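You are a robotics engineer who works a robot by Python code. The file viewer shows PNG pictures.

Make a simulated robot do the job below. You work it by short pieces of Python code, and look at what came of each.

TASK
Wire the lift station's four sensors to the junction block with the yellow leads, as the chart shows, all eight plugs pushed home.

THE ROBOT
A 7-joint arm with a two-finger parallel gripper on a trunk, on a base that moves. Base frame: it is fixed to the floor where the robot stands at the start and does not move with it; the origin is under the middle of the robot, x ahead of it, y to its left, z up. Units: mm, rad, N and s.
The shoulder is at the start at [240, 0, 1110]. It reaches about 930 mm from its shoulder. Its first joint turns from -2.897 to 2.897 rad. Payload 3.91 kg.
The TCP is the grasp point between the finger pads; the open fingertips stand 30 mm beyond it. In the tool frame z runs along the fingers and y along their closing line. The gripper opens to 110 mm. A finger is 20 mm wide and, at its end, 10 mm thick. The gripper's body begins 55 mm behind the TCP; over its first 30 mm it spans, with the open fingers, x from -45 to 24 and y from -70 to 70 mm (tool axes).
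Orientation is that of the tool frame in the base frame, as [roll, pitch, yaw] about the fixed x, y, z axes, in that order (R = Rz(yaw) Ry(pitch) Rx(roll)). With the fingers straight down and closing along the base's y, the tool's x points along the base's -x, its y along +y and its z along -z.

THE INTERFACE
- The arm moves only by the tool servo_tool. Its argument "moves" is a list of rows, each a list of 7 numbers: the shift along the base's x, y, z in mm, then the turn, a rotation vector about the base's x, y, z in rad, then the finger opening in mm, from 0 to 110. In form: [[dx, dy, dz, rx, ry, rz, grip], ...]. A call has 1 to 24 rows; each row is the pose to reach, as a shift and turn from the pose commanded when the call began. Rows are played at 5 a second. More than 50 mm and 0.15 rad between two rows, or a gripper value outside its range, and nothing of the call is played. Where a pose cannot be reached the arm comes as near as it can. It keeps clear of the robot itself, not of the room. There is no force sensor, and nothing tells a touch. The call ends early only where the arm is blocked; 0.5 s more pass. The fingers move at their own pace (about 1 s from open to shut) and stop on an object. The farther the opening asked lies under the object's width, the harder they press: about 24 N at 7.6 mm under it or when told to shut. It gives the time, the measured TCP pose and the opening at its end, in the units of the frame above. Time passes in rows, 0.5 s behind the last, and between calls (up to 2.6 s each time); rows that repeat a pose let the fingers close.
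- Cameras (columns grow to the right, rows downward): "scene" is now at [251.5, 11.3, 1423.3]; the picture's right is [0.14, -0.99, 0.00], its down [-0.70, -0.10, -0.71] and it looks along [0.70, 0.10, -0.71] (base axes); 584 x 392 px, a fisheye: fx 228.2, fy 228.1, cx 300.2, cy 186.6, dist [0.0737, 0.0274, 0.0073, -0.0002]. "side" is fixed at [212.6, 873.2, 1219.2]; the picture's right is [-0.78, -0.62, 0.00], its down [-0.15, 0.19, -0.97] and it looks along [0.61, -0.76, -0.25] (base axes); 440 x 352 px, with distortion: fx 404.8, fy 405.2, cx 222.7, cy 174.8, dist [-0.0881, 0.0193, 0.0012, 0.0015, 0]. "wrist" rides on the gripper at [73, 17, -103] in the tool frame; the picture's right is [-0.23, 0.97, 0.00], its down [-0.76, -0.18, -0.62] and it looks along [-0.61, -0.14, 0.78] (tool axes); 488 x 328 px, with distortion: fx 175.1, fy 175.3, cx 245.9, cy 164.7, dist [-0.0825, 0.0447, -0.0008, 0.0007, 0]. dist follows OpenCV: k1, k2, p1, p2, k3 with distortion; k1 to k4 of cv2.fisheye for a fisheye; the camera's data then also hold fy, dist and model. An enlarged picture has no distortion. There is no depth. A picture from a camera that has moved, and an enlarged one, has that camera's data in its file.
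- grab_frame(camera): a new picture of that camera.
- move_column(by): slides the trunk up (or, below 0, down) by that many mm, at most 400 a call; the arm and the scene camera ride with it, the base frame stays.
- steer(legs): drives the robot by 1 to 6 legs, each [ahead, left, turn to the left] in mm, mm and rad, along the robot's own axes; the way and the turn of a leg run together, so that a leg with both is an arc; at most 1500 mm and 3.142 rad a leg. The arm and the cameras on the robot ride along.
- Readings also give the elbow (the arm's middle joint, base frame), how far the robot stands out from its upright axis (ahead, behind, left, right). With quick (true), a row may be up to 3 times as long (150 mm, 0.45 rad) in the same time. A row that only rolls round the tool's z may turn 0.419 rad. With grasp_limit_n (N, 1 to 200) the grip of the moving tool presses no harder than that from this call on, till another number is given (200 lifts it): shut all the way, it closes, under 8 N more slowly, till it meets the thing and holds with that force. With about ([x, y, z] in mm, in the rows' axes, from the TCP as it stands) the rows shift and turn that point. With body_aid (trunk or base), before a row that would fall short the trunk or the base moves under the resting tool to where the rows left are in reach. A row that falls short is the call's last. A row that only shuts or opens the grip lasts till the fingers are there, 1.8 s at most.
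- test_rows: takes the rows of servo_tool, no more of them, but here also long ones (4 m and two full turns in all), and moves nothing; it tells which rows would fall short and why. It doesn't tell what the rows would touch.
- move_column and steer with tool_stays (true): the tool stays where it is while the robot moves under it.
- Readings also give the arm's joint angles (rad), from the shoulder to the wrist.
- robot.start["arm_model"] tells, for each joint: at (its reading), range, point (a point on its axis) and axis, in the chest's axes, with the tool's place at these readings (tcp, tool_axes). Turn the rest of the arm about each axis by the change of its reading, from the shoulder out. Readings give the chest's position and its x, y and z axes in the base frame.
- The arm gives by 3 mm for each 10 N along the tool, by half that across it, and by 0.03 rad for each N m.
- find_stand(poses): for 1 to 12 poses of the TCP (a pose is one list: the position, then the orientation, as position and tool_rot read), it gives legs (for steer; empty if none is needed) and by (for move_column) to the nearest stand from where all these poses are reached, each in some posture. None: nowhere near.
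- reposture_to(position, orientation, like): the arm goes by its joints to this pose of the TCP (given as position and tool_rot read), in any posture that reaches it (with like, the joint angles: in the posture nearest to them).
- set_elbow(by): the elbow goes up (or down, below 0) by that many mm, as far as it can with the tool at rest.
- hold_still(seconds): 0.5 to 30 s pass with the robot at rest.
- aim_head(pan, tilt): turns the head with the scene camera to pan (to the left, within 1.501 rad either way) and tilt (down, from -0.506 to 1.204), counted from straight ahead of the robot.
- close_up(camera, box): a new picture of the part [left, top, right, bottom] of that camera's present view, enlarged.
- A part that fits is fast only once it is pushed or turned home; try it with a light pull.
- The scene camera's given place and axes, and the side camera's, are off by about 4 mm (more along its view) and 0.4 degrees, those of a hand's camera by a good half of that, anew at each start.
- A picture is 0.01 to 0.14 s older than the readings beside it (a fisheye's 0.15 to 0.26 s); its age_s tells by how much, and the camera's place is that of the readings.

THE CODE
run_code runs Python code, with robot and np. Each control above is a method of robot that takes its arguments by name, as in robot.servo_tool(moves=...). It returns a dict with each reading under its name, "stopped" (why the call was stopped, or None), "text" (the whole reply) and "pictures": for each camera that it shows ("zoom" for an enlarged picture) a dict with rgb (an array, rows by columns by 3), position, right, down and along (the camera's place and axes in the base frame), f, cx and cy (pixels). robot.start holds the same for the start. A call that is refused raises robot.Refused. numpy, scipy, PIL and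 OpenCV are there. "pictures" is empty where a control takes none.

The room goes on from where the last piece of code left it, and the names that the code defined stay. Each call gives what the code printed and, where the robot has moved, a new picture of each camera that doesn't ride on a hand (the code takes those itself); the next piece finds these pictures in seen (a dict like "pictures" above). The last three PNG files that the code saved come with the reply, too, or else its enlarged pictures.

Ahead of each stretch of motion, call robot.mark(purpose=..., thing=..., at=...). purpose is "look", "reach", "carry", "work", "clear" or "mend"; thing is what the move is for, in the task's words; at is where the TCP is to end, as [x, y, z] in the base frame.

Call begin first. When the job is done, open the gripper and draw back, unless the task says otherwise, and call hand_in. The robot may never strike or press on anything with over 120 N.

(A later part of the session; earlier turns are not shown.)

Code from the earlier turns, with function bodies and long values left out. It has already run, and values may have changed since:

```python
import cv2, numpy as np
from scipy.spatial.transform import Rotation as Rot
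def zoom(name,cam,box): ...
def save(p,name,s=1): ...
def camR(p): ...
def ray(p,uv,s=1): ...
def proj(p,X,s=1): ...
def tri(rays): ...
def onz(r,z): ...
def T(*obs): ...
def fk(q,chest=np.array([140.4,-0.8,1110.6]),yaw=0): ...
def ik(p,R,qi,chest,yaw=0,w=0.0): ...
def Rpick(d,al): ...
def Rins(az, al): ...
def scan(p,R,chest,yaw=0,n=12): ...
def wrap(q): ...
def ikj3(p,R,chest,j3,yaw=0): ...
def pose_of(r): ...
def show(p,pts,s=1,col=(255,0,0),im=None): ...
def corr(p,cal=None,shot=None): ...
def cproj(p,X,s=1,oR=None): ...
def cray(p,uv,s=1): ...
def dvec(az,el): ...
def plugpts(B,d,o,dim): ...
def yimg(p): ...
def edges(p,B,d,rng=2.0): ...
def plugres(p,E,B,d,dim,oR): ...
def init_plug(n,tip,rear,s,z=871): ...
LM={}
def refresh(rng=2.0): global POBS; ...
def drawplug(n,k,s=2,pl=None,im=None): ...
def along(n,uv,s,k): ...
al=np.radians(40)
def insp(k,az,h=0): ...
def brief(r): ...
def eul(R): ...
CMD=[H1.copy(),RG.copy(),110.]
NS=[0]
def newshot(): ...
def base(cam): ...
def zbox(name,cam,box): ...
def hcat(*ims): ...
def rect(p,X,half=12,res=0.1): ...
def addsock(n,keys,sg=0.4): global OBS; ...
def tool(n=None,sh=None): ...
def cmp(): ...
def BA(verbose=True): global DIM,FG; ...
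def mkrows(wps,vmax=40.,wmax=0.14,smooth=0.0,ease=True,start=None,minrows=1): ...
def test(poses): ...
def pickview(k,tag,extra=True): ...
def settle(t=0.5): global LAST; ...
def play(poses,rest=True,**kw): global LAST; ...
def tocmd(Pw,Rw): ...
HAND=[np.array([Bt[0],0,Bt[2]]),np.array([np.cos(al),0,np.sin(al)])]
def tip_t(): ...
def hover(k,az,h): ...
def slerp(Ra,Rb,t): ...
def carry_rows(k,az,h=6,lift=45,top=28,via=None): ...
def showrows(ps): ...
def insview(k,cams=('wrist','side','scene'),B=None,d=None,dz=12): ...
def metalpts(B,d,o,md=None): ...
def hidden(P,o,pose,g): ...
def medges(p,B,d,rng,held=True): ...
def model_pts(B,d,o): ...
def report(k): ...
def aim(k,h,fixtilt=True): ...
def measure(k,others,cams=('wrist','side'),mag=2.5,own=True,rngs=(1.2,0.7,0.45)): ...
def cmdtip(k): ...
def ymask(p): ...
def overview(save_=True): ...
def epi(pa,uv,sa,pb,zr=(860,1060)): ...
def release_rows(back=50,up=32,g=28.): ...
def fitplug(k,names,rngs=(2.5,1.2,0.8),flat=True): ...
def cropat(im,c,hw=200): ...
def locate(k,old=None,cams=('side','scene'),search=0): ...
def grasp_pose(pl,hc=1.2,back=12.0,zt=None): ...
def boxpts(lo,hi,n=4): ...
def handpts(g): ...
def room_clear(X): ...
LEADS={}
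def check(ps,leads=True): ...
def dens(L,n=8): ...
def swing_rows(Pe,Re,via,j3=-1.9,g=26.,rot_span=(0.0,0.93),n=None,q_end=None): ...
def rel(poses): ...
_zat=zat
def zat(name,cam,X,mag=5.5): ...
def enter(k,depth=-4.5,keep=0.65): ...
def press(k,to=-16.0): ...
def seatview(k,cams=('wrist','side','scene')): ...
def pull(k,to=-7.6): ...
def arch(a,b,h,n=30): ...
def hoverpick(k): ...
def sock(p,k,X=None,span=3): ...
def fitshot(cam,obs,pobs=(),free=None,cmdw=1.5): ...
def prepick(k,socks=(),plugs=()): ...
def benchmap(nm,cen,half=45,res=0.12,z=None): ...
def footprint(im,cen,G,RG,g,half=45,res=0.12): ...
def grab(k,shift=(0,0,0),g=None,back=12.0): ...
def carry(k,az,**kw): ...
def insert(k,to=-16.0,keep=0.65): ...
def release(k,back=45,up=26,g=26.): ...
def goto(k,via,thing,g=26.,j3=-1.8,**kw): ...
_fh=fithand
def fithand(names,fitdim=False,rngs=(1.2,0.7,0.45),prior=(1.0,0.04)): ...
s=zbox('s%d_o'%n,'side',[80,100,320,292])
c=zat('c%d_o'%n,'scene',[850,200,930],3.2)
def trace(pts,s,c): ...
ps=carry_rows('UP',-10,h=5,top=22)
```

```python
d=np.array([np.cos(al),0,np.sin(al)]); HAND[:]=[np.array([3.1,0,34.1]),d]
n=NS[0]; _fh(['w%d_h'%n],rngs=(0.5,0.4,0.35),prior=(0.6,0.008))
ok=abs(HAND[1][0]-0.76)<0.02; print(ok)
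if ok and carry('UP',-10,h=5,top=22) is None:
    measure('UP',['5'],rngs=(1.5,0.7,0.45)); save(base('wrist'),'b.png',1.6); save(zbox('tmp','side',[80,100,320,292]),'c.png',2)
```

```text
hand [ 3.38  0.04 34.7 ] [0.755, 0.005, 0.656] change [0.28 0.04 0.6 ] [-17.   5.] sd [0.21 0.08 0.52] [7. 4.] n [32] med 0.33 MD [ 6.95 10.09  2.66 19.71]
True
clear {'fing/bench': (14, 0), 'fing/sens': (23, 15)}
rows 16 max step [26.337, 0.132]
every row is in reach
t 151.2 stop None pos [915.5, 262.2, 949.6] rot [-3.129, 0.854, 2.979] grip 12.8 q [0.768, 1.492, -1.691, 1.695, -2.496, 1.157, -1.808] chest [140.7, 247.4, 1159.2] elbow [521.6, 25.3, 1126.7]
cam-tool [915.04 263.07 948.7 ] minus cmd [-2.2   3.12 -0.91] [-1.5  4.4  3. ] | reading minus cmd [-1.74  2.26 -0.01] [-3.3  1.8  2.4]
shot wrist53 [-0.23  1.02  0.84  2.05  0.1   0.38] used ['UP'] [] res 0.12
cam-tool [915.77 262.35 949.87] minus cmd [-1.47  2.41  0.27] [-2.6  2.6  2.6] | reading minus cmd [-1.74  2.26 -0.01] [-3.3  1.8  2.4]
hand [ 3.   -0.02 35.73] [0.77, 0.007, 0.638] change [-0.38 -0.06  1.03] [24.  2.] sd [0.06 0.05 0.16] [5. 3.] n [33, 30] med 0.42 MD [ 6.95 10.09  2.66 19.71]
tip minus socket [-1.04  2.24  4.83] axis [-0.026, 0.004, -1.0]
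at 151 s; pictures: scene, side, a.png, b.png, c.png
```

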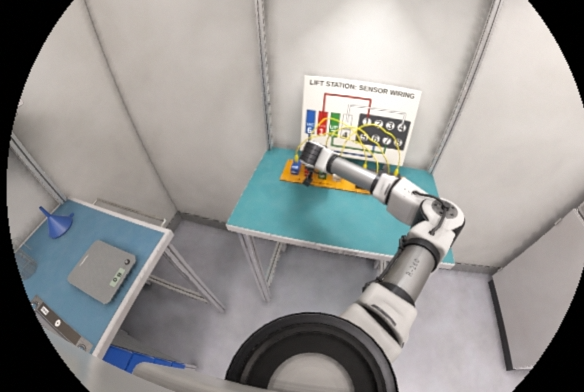

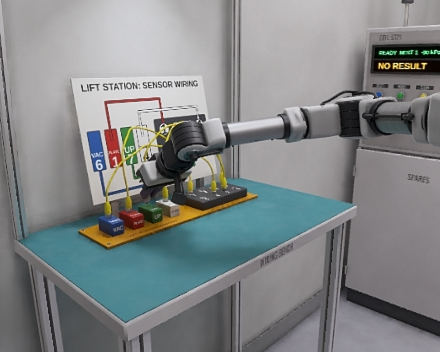

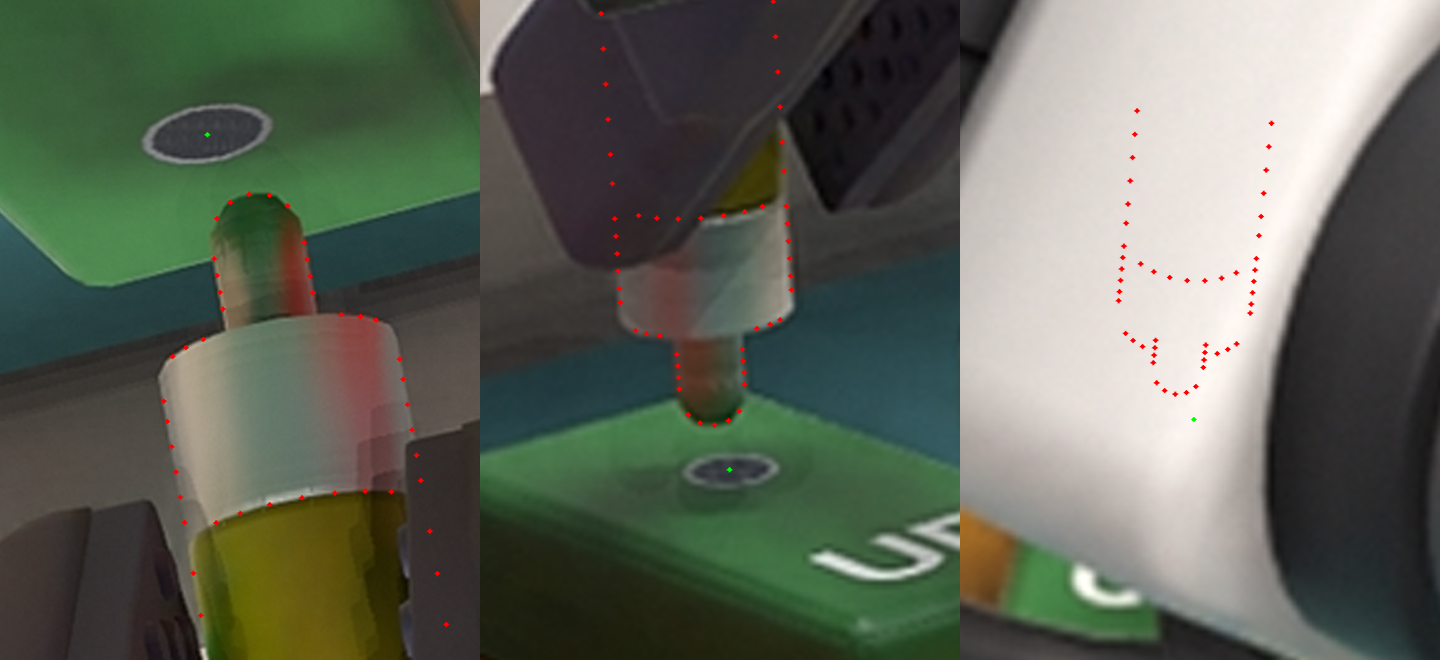

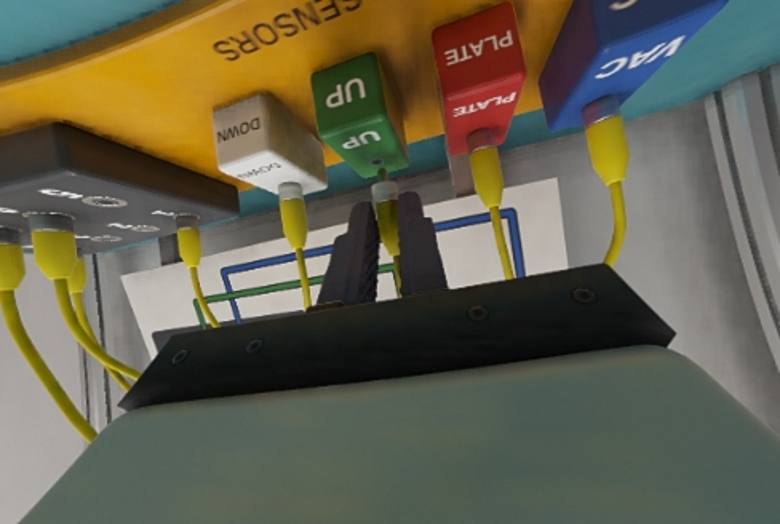

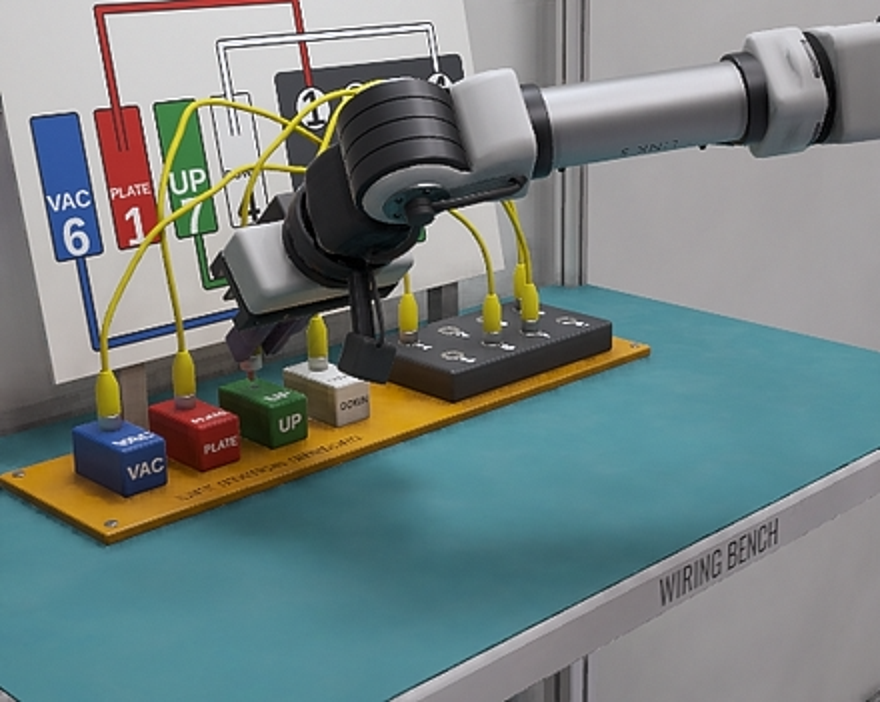

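```python
Pc,Rc=aim('UP',1.8); P,R=tool(); err=P+R@tip_t()-(CMD[0]+CMD[1]@tip_t()); Pc=Pc+0.25*err*[1,1,0]
play(mkrows([(Pc,Rc,0.)],vmax=4))
measure('UP',['5'],own=False,rngs=(1.8,0.7,0.45))
```

```text
t 152.5 stop None pos [915.5, 258.8, 947.2] rot [-3.126, 0.879, 2.983] grip 12.8 q [0.778, 1.484, -1.703, 1.703, -2.539, 1.147, -1.789] chest [140.7, 247.4, 1159.2] elbow [521.8, 21.6, 1124.2]
cam-tool [916.34 259.36 944.5 ] minus cmd [-0.38  0.9  -1.42] [-4.   3.3  2.7] | reading minus cmd [-1.22  0.34  1.27] [-5.5  3.3  4. ]
shot wrist54 [-0.26  1.4  -0.23  0.38 -0.61  0.74] used [] [] res None
cam-tool [916.03 259.01 945.9 ] minus cmd [-0.69  0.55 -0.02] [-4.8  3.1  3.2] | reading minus cmd [-1.22  0.34  1.27] [-5.5  3.3  4. ]
hand [ 2.98 -0.   35.78] [0.769, 0.006, 0.639] change [-0.02  0.01  0.05] [-1. -1.] sd [0.06 0.05 0.17] [5. 3.] n [33, 29] med 0.42 MD [ 6.95 10.09  2.66 19.71]
tip minus socket [ 0.45 -1.37  1.49] axis [0.001, -0.004, -1.0]
at 152 s; pictures: scene, side, a.png
```

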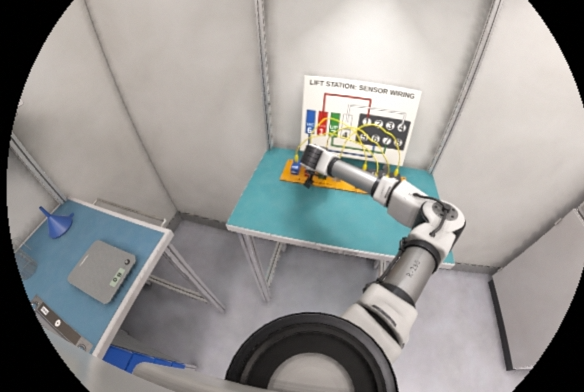

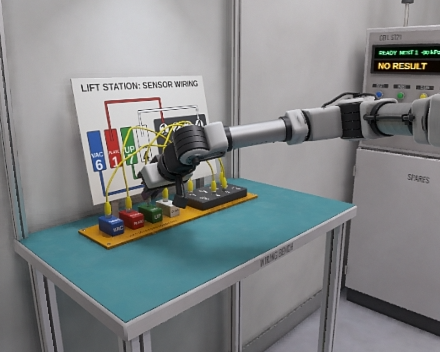

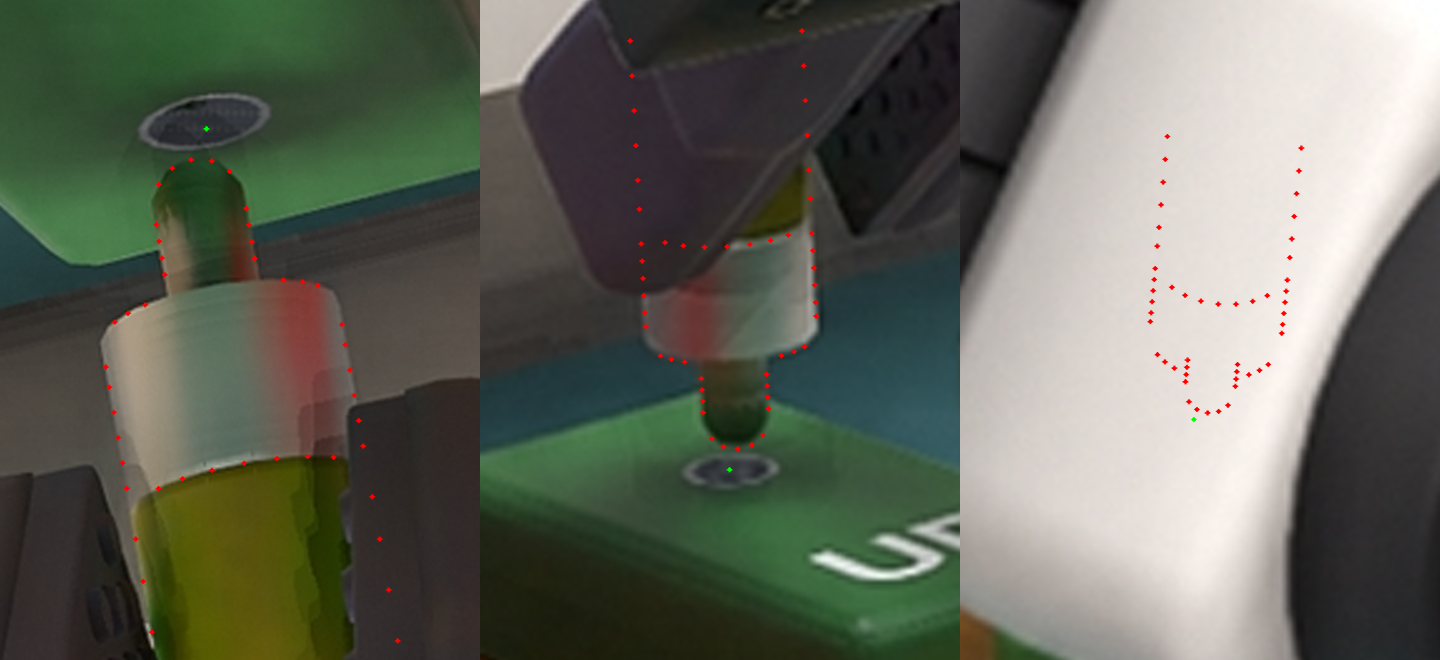

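```python
n=NS[0]; fitshot('wrist',[('w%d_i'%n,'UP')]); fithand(['w%d_i'%n,'s%d_i'%n],rngs=(1.0,0.6,0.45)); t,d=report('UP')
P,R=tool(); err=t-(CMD[0]+CMD[1]@tip_t()); print(err)
Pc,Rc=aim('UP',0.0,fixtilt=False); Pc=Pc-0.15*(LM['UP']-t)*[1,1,0]; h0=t[2]-LM['UP'][2]
robot.mark(purpose='work',thing='push the plug home in the UP sensor',at=(Pc+[0,0,-9.7]).round(1).tolist())
play([(Pc+[0,0,z],Rc,0.) for z in(h0-0.3,0.5,-1.2,-3.0,-4.5)]); print(cmdtip('UP'))
fitshot('wrist',[]); insview('UP',('wrist','side'))
```

```text
shot wrist54 [-0.15  1.76 -0.17  0.35 -0.65  0.72] used ['UP'] [] res 0.03
hand [ 3.05  0.02 35.66] [0.771, 0.006, 0.637] change [ 0.07  0.02 -0.11] [ 2. -0.] sd [0.06 0.05 0.16] [5. 3.] n [33, 29] med 0.38 MD [ 6.95 10.09  2.66 19.71]
tip minus socket [ 0.37 -1.29  1.88] axis [-0.001, -0.004, -1.0]
[-0.72  0.45  0.29]
t 154.1 stop None pos [915.9, 259.6, 942.2] rot [-3.128, 0.879, 2.983] grip 12.8 q [0.777, 1.477, -1.71, 1.703, -2.548, 1.143, -1.784] chest [140.3, 247.4, 1159.3] elbow [520.6, 22.0, 1120.0]
cam-tool [915.88 259.6  941.37] minus cmd [-0.53  0.04  1.83] [-4.   3.5  3.8] | reading minus cmd [-0.5   0.04  2.65] [-4.2  3.1  5.5]
[ 0.78 -0.65 -4.79]
shot wrist55 [-0.02  0.14  0.07  0.12 -0.91  0.09] used [] [] res None
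at 154 s; pictures: scene, side, a.png
```

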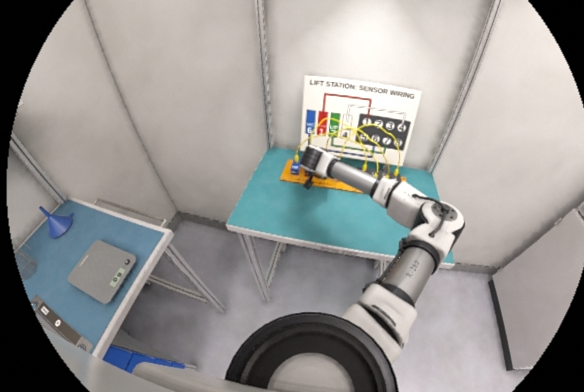

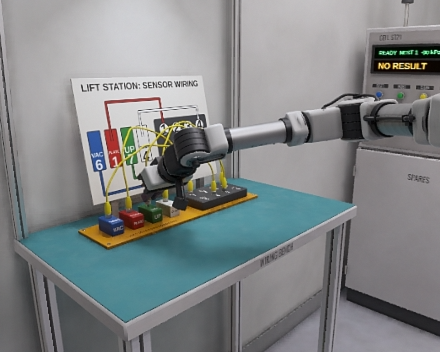

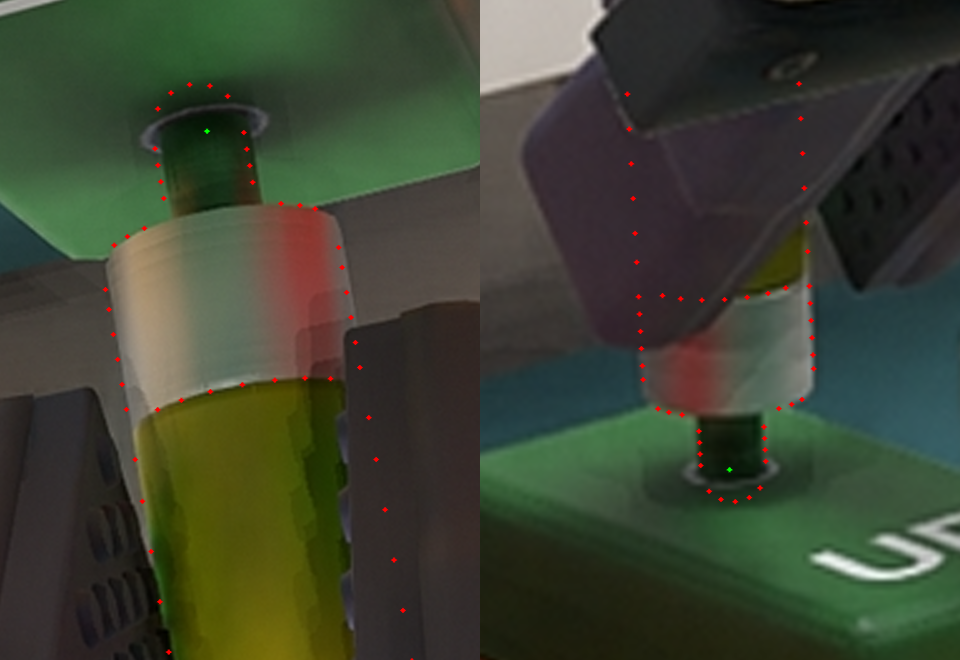

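```python
press('UP',to=-16.4); fitshot('wrist',[],cmdw=50); seatview('UP',('wrist','side'))
```

```text
t 156.1 stop None pos [915.7, 259.9, 934.5] rot [-3.133, 0.891, 2.978] grip 12.8 q [0.777, 1.463, -1.723, 1.698, -2.574, 1.131, -1.77] chest [141.2, 246.9, 1160.0] elbow [521.4, 23.6, 1116.0]
cam-tool [914.59 261.11 933.06] minus cmd [-1.82  1.56  5.12] [-2.2 -5.2  4.6] | reading minus cmd [-0.7   0.34  6.56] [-3.1 -9.2  4.4]
commanded tip [  0.78  -0.65 -16.4 ]
shot wrist56 [-0.28  0.65  0.7   2.25 -0.18 -0.17] used [] [] res None
at 156 s; pictures: scene, side, a.png
```

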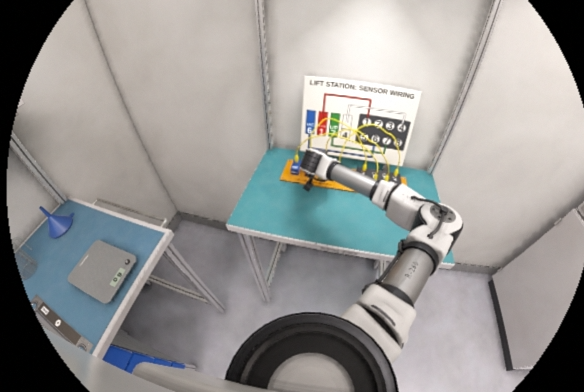

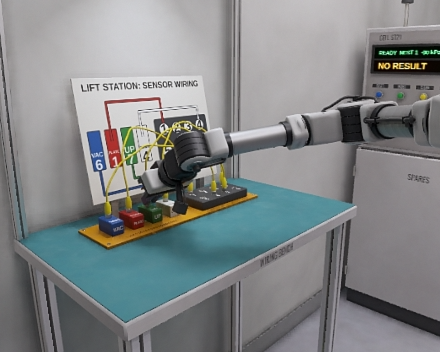

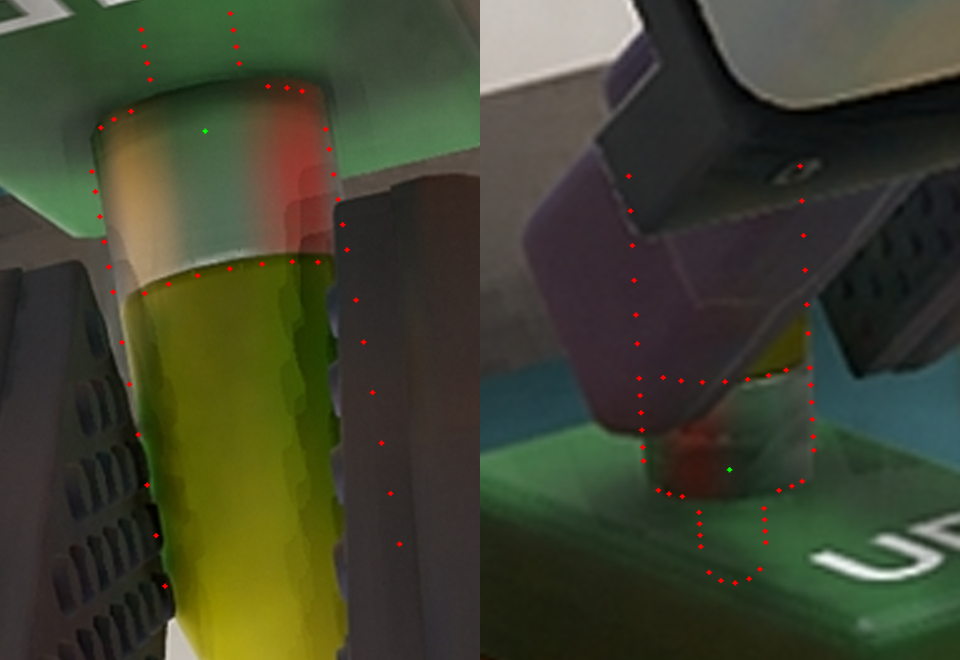

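```python
pull('UP',to=-7.8); fitshot('wrist',[],cmdw=50); seatview('UP',('wrist','side'))
P,R=CMD[0].copy(),CMD[1].copy(); h=R[:,2].copy(); h[2]=0; h/=np.linalg.norm(h)
E=np.array([660,150,1080.]); Re=Rot.from_rotvec(R[:,1]*0.35).as_matrix()@R
print(Re[:,2],R[:,2])
```

```text
t 157.5 stop None pos [917.0, 260.3, 935.1] rot [-3.126, 0.869, 2.976] grip 12.8 q [0.77, 1.473, -1.717, 1.693, -2.545, 1.141, -1.78] chest [142.2, 248.3, 1160.6] elbow [520.7, 24.2, 1118.9]
cam-tool [916.8  259.87 933.44] minus cmd [ 0.4   0.31 -3.09] [-3.4 13.5 -0.7] | reading minus cmd [ 0.6   0.74 -1.44] [-3.9 13.2 -3. ]
commanded tip [ 0.78 -0.65 -7.8 ]
shot wrist57 [ 0.43  0.74 -0.01  0.58  1.01  0.13] used [] [] res None
[ 0.5  -0.09 -0.86] [ 0.76 -0.14 -0.64]
at 158 s; pictures: scene, side, a.png
```

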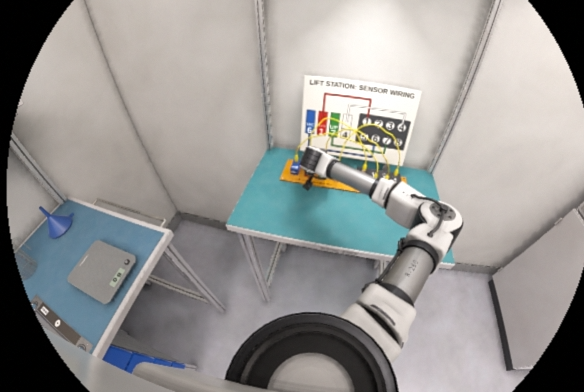

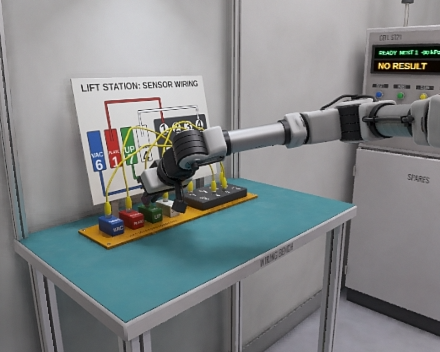

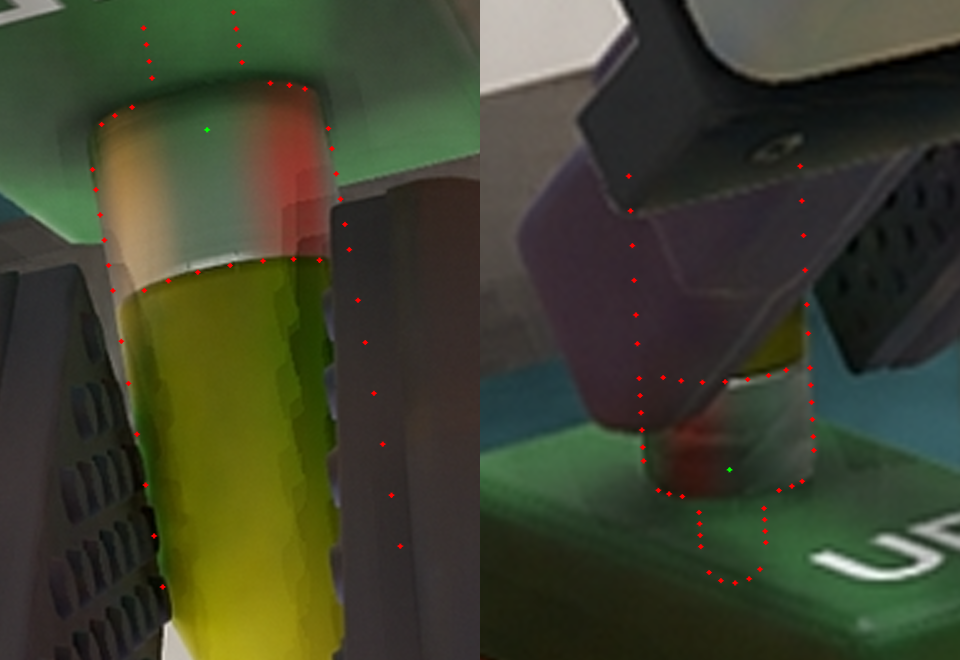

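```python
LEADS['D']=arch('UP','7',150)
E=np.array([715,110,1020.])
ps=[(P,R,26.)]+mkrows([(P-h*70+[0,0,35],R,26.),(P-h*140+[0,-25,65],R,50.),(E,R,90.)],vmax=32,smooth=0.8,start=(P,R,26.))
check(ps[1:]); t=robot.test_rows(moves=rel(ps))['text']; print(t)
if 'every row' in t:
    robot.mark(purpose='clear',thing='plug in the UP sensor',at=E.tolist()); play(ps); settle(1.5)
    n=NS[0]; tiles=[]
    for k in ['VAC','PLATE','UP','DOWN','1','6','7','4']:
        row=[]
        for cam in('side','scene'):
            p=_zat('tmp',cam,LM[k]+[0,0,18],6); s=3.2; im=cv2.resize(p['rgb'],None,fx=s,fy=s,interpolation=cv2.INTER_CUBIC)
            M=metalpts(LM[k]+[0,0,9.95],np.array([0,0,-1.]),corr(p)[0])[0]; show(p,cproj(p,M[32:45],s),im=im)
            row.append(cropat(im,cproj(p,LM[k]+[0,0,16],s)[0],190)[:,95:285])
        tiles.append(np.vstack(row))
    save(np.hstack(tiles),'a.png'); save(zbox('tmp','side',[80,95,260,240]),'b.png',2.2); save(zat('tmp','scene',[920,170,960],3.6),'c.png',1.6)
```

```text
clear {'fing/sens': (17, 0), 'fing/A': (31, 0), 'fing/B': (33, 0), 'fing/D': (16, 0)}
rows 12 max step [30.125, 0.0]
every row is in reach
t 161.7 stop None pos [713.8, 110.7, 1022.7] rot [-3.139, 0.882, 2.972] grip 90.0 q [1.517, 1.618, -1.6, 2.375, -2.384, 1.124, -1.894] chest [141.5, 248.8, 1154.5] elbow [294.7, -108.6, 1171.7]
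cam-tool [ 713.72  111.74 1018.81] minus cmd [-1.28  1.74 -1.19] [ 1.  -1.6  3.7] | reading minus cmd [-1.2  0.7  2.7] [ 2.2 -1.   3. ]
at 163 s; pictures: scene, side, a.png, b.png, c.png
```

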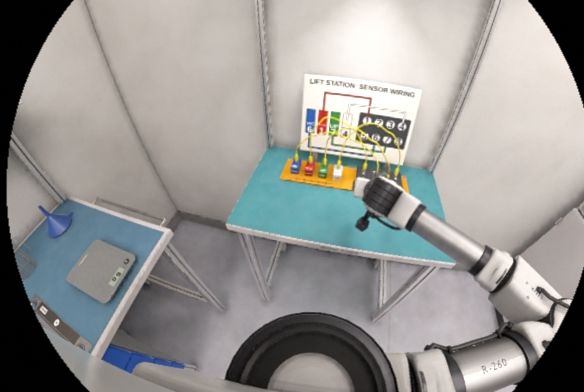

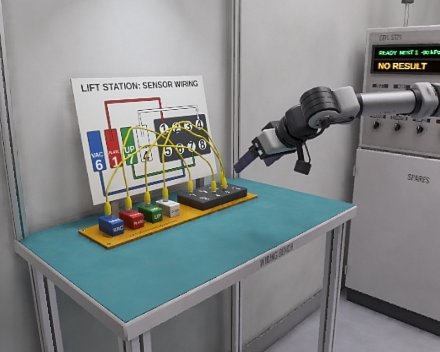

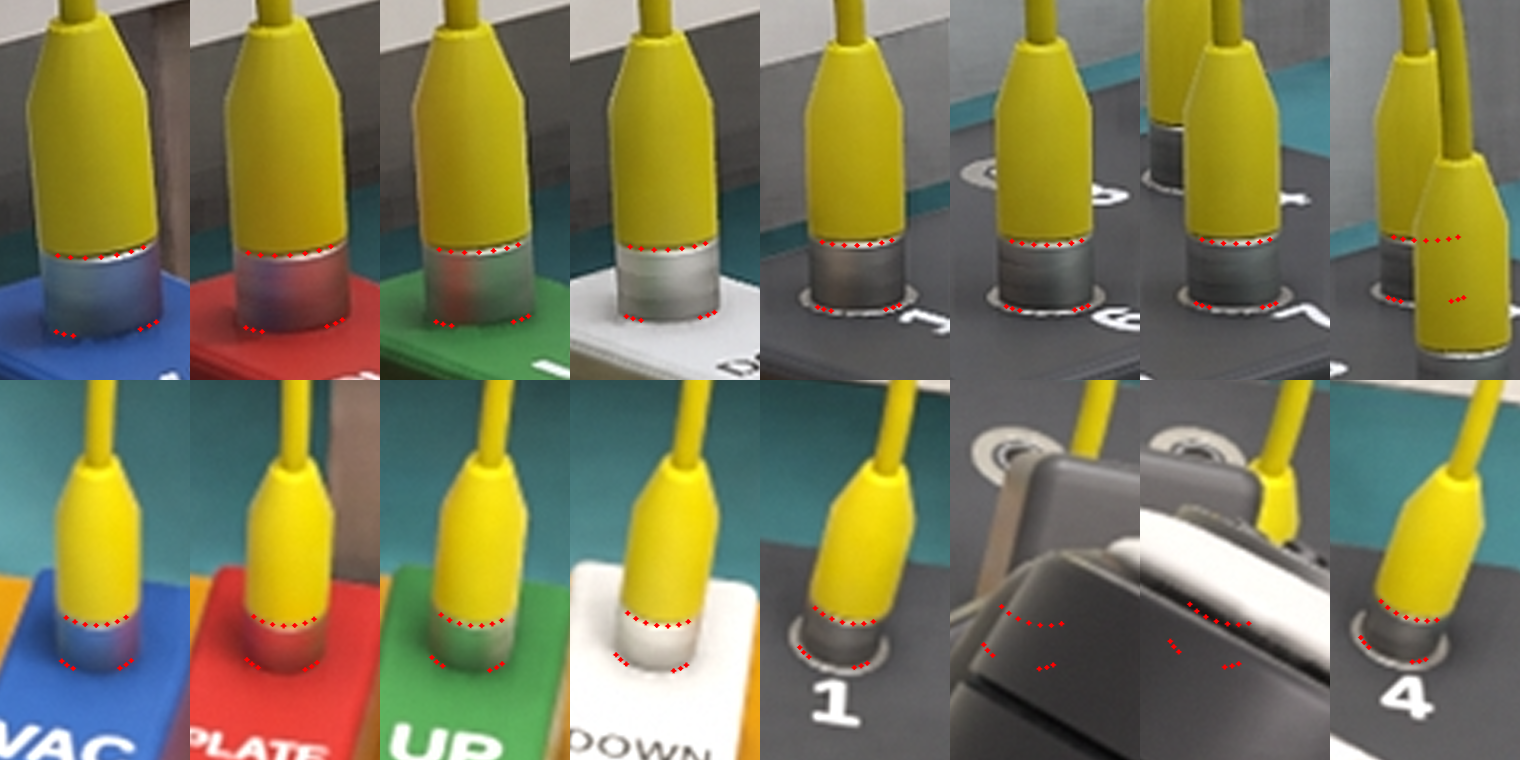

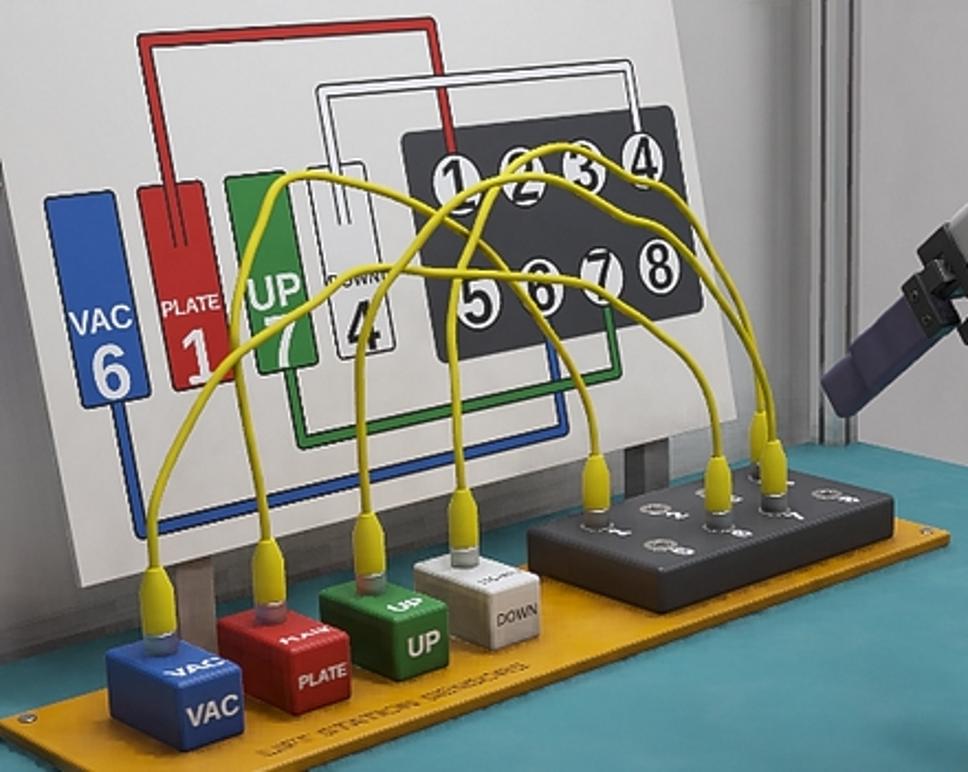

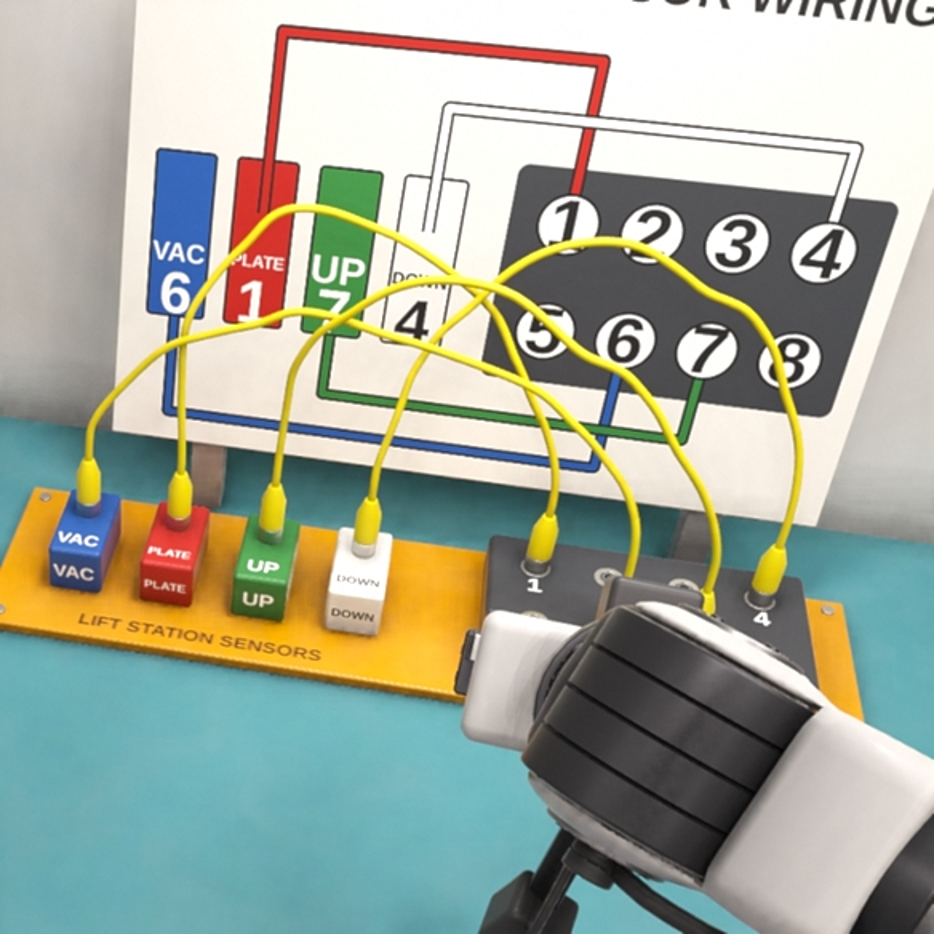

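Request:
hand_in()

```text
Handed in.
```

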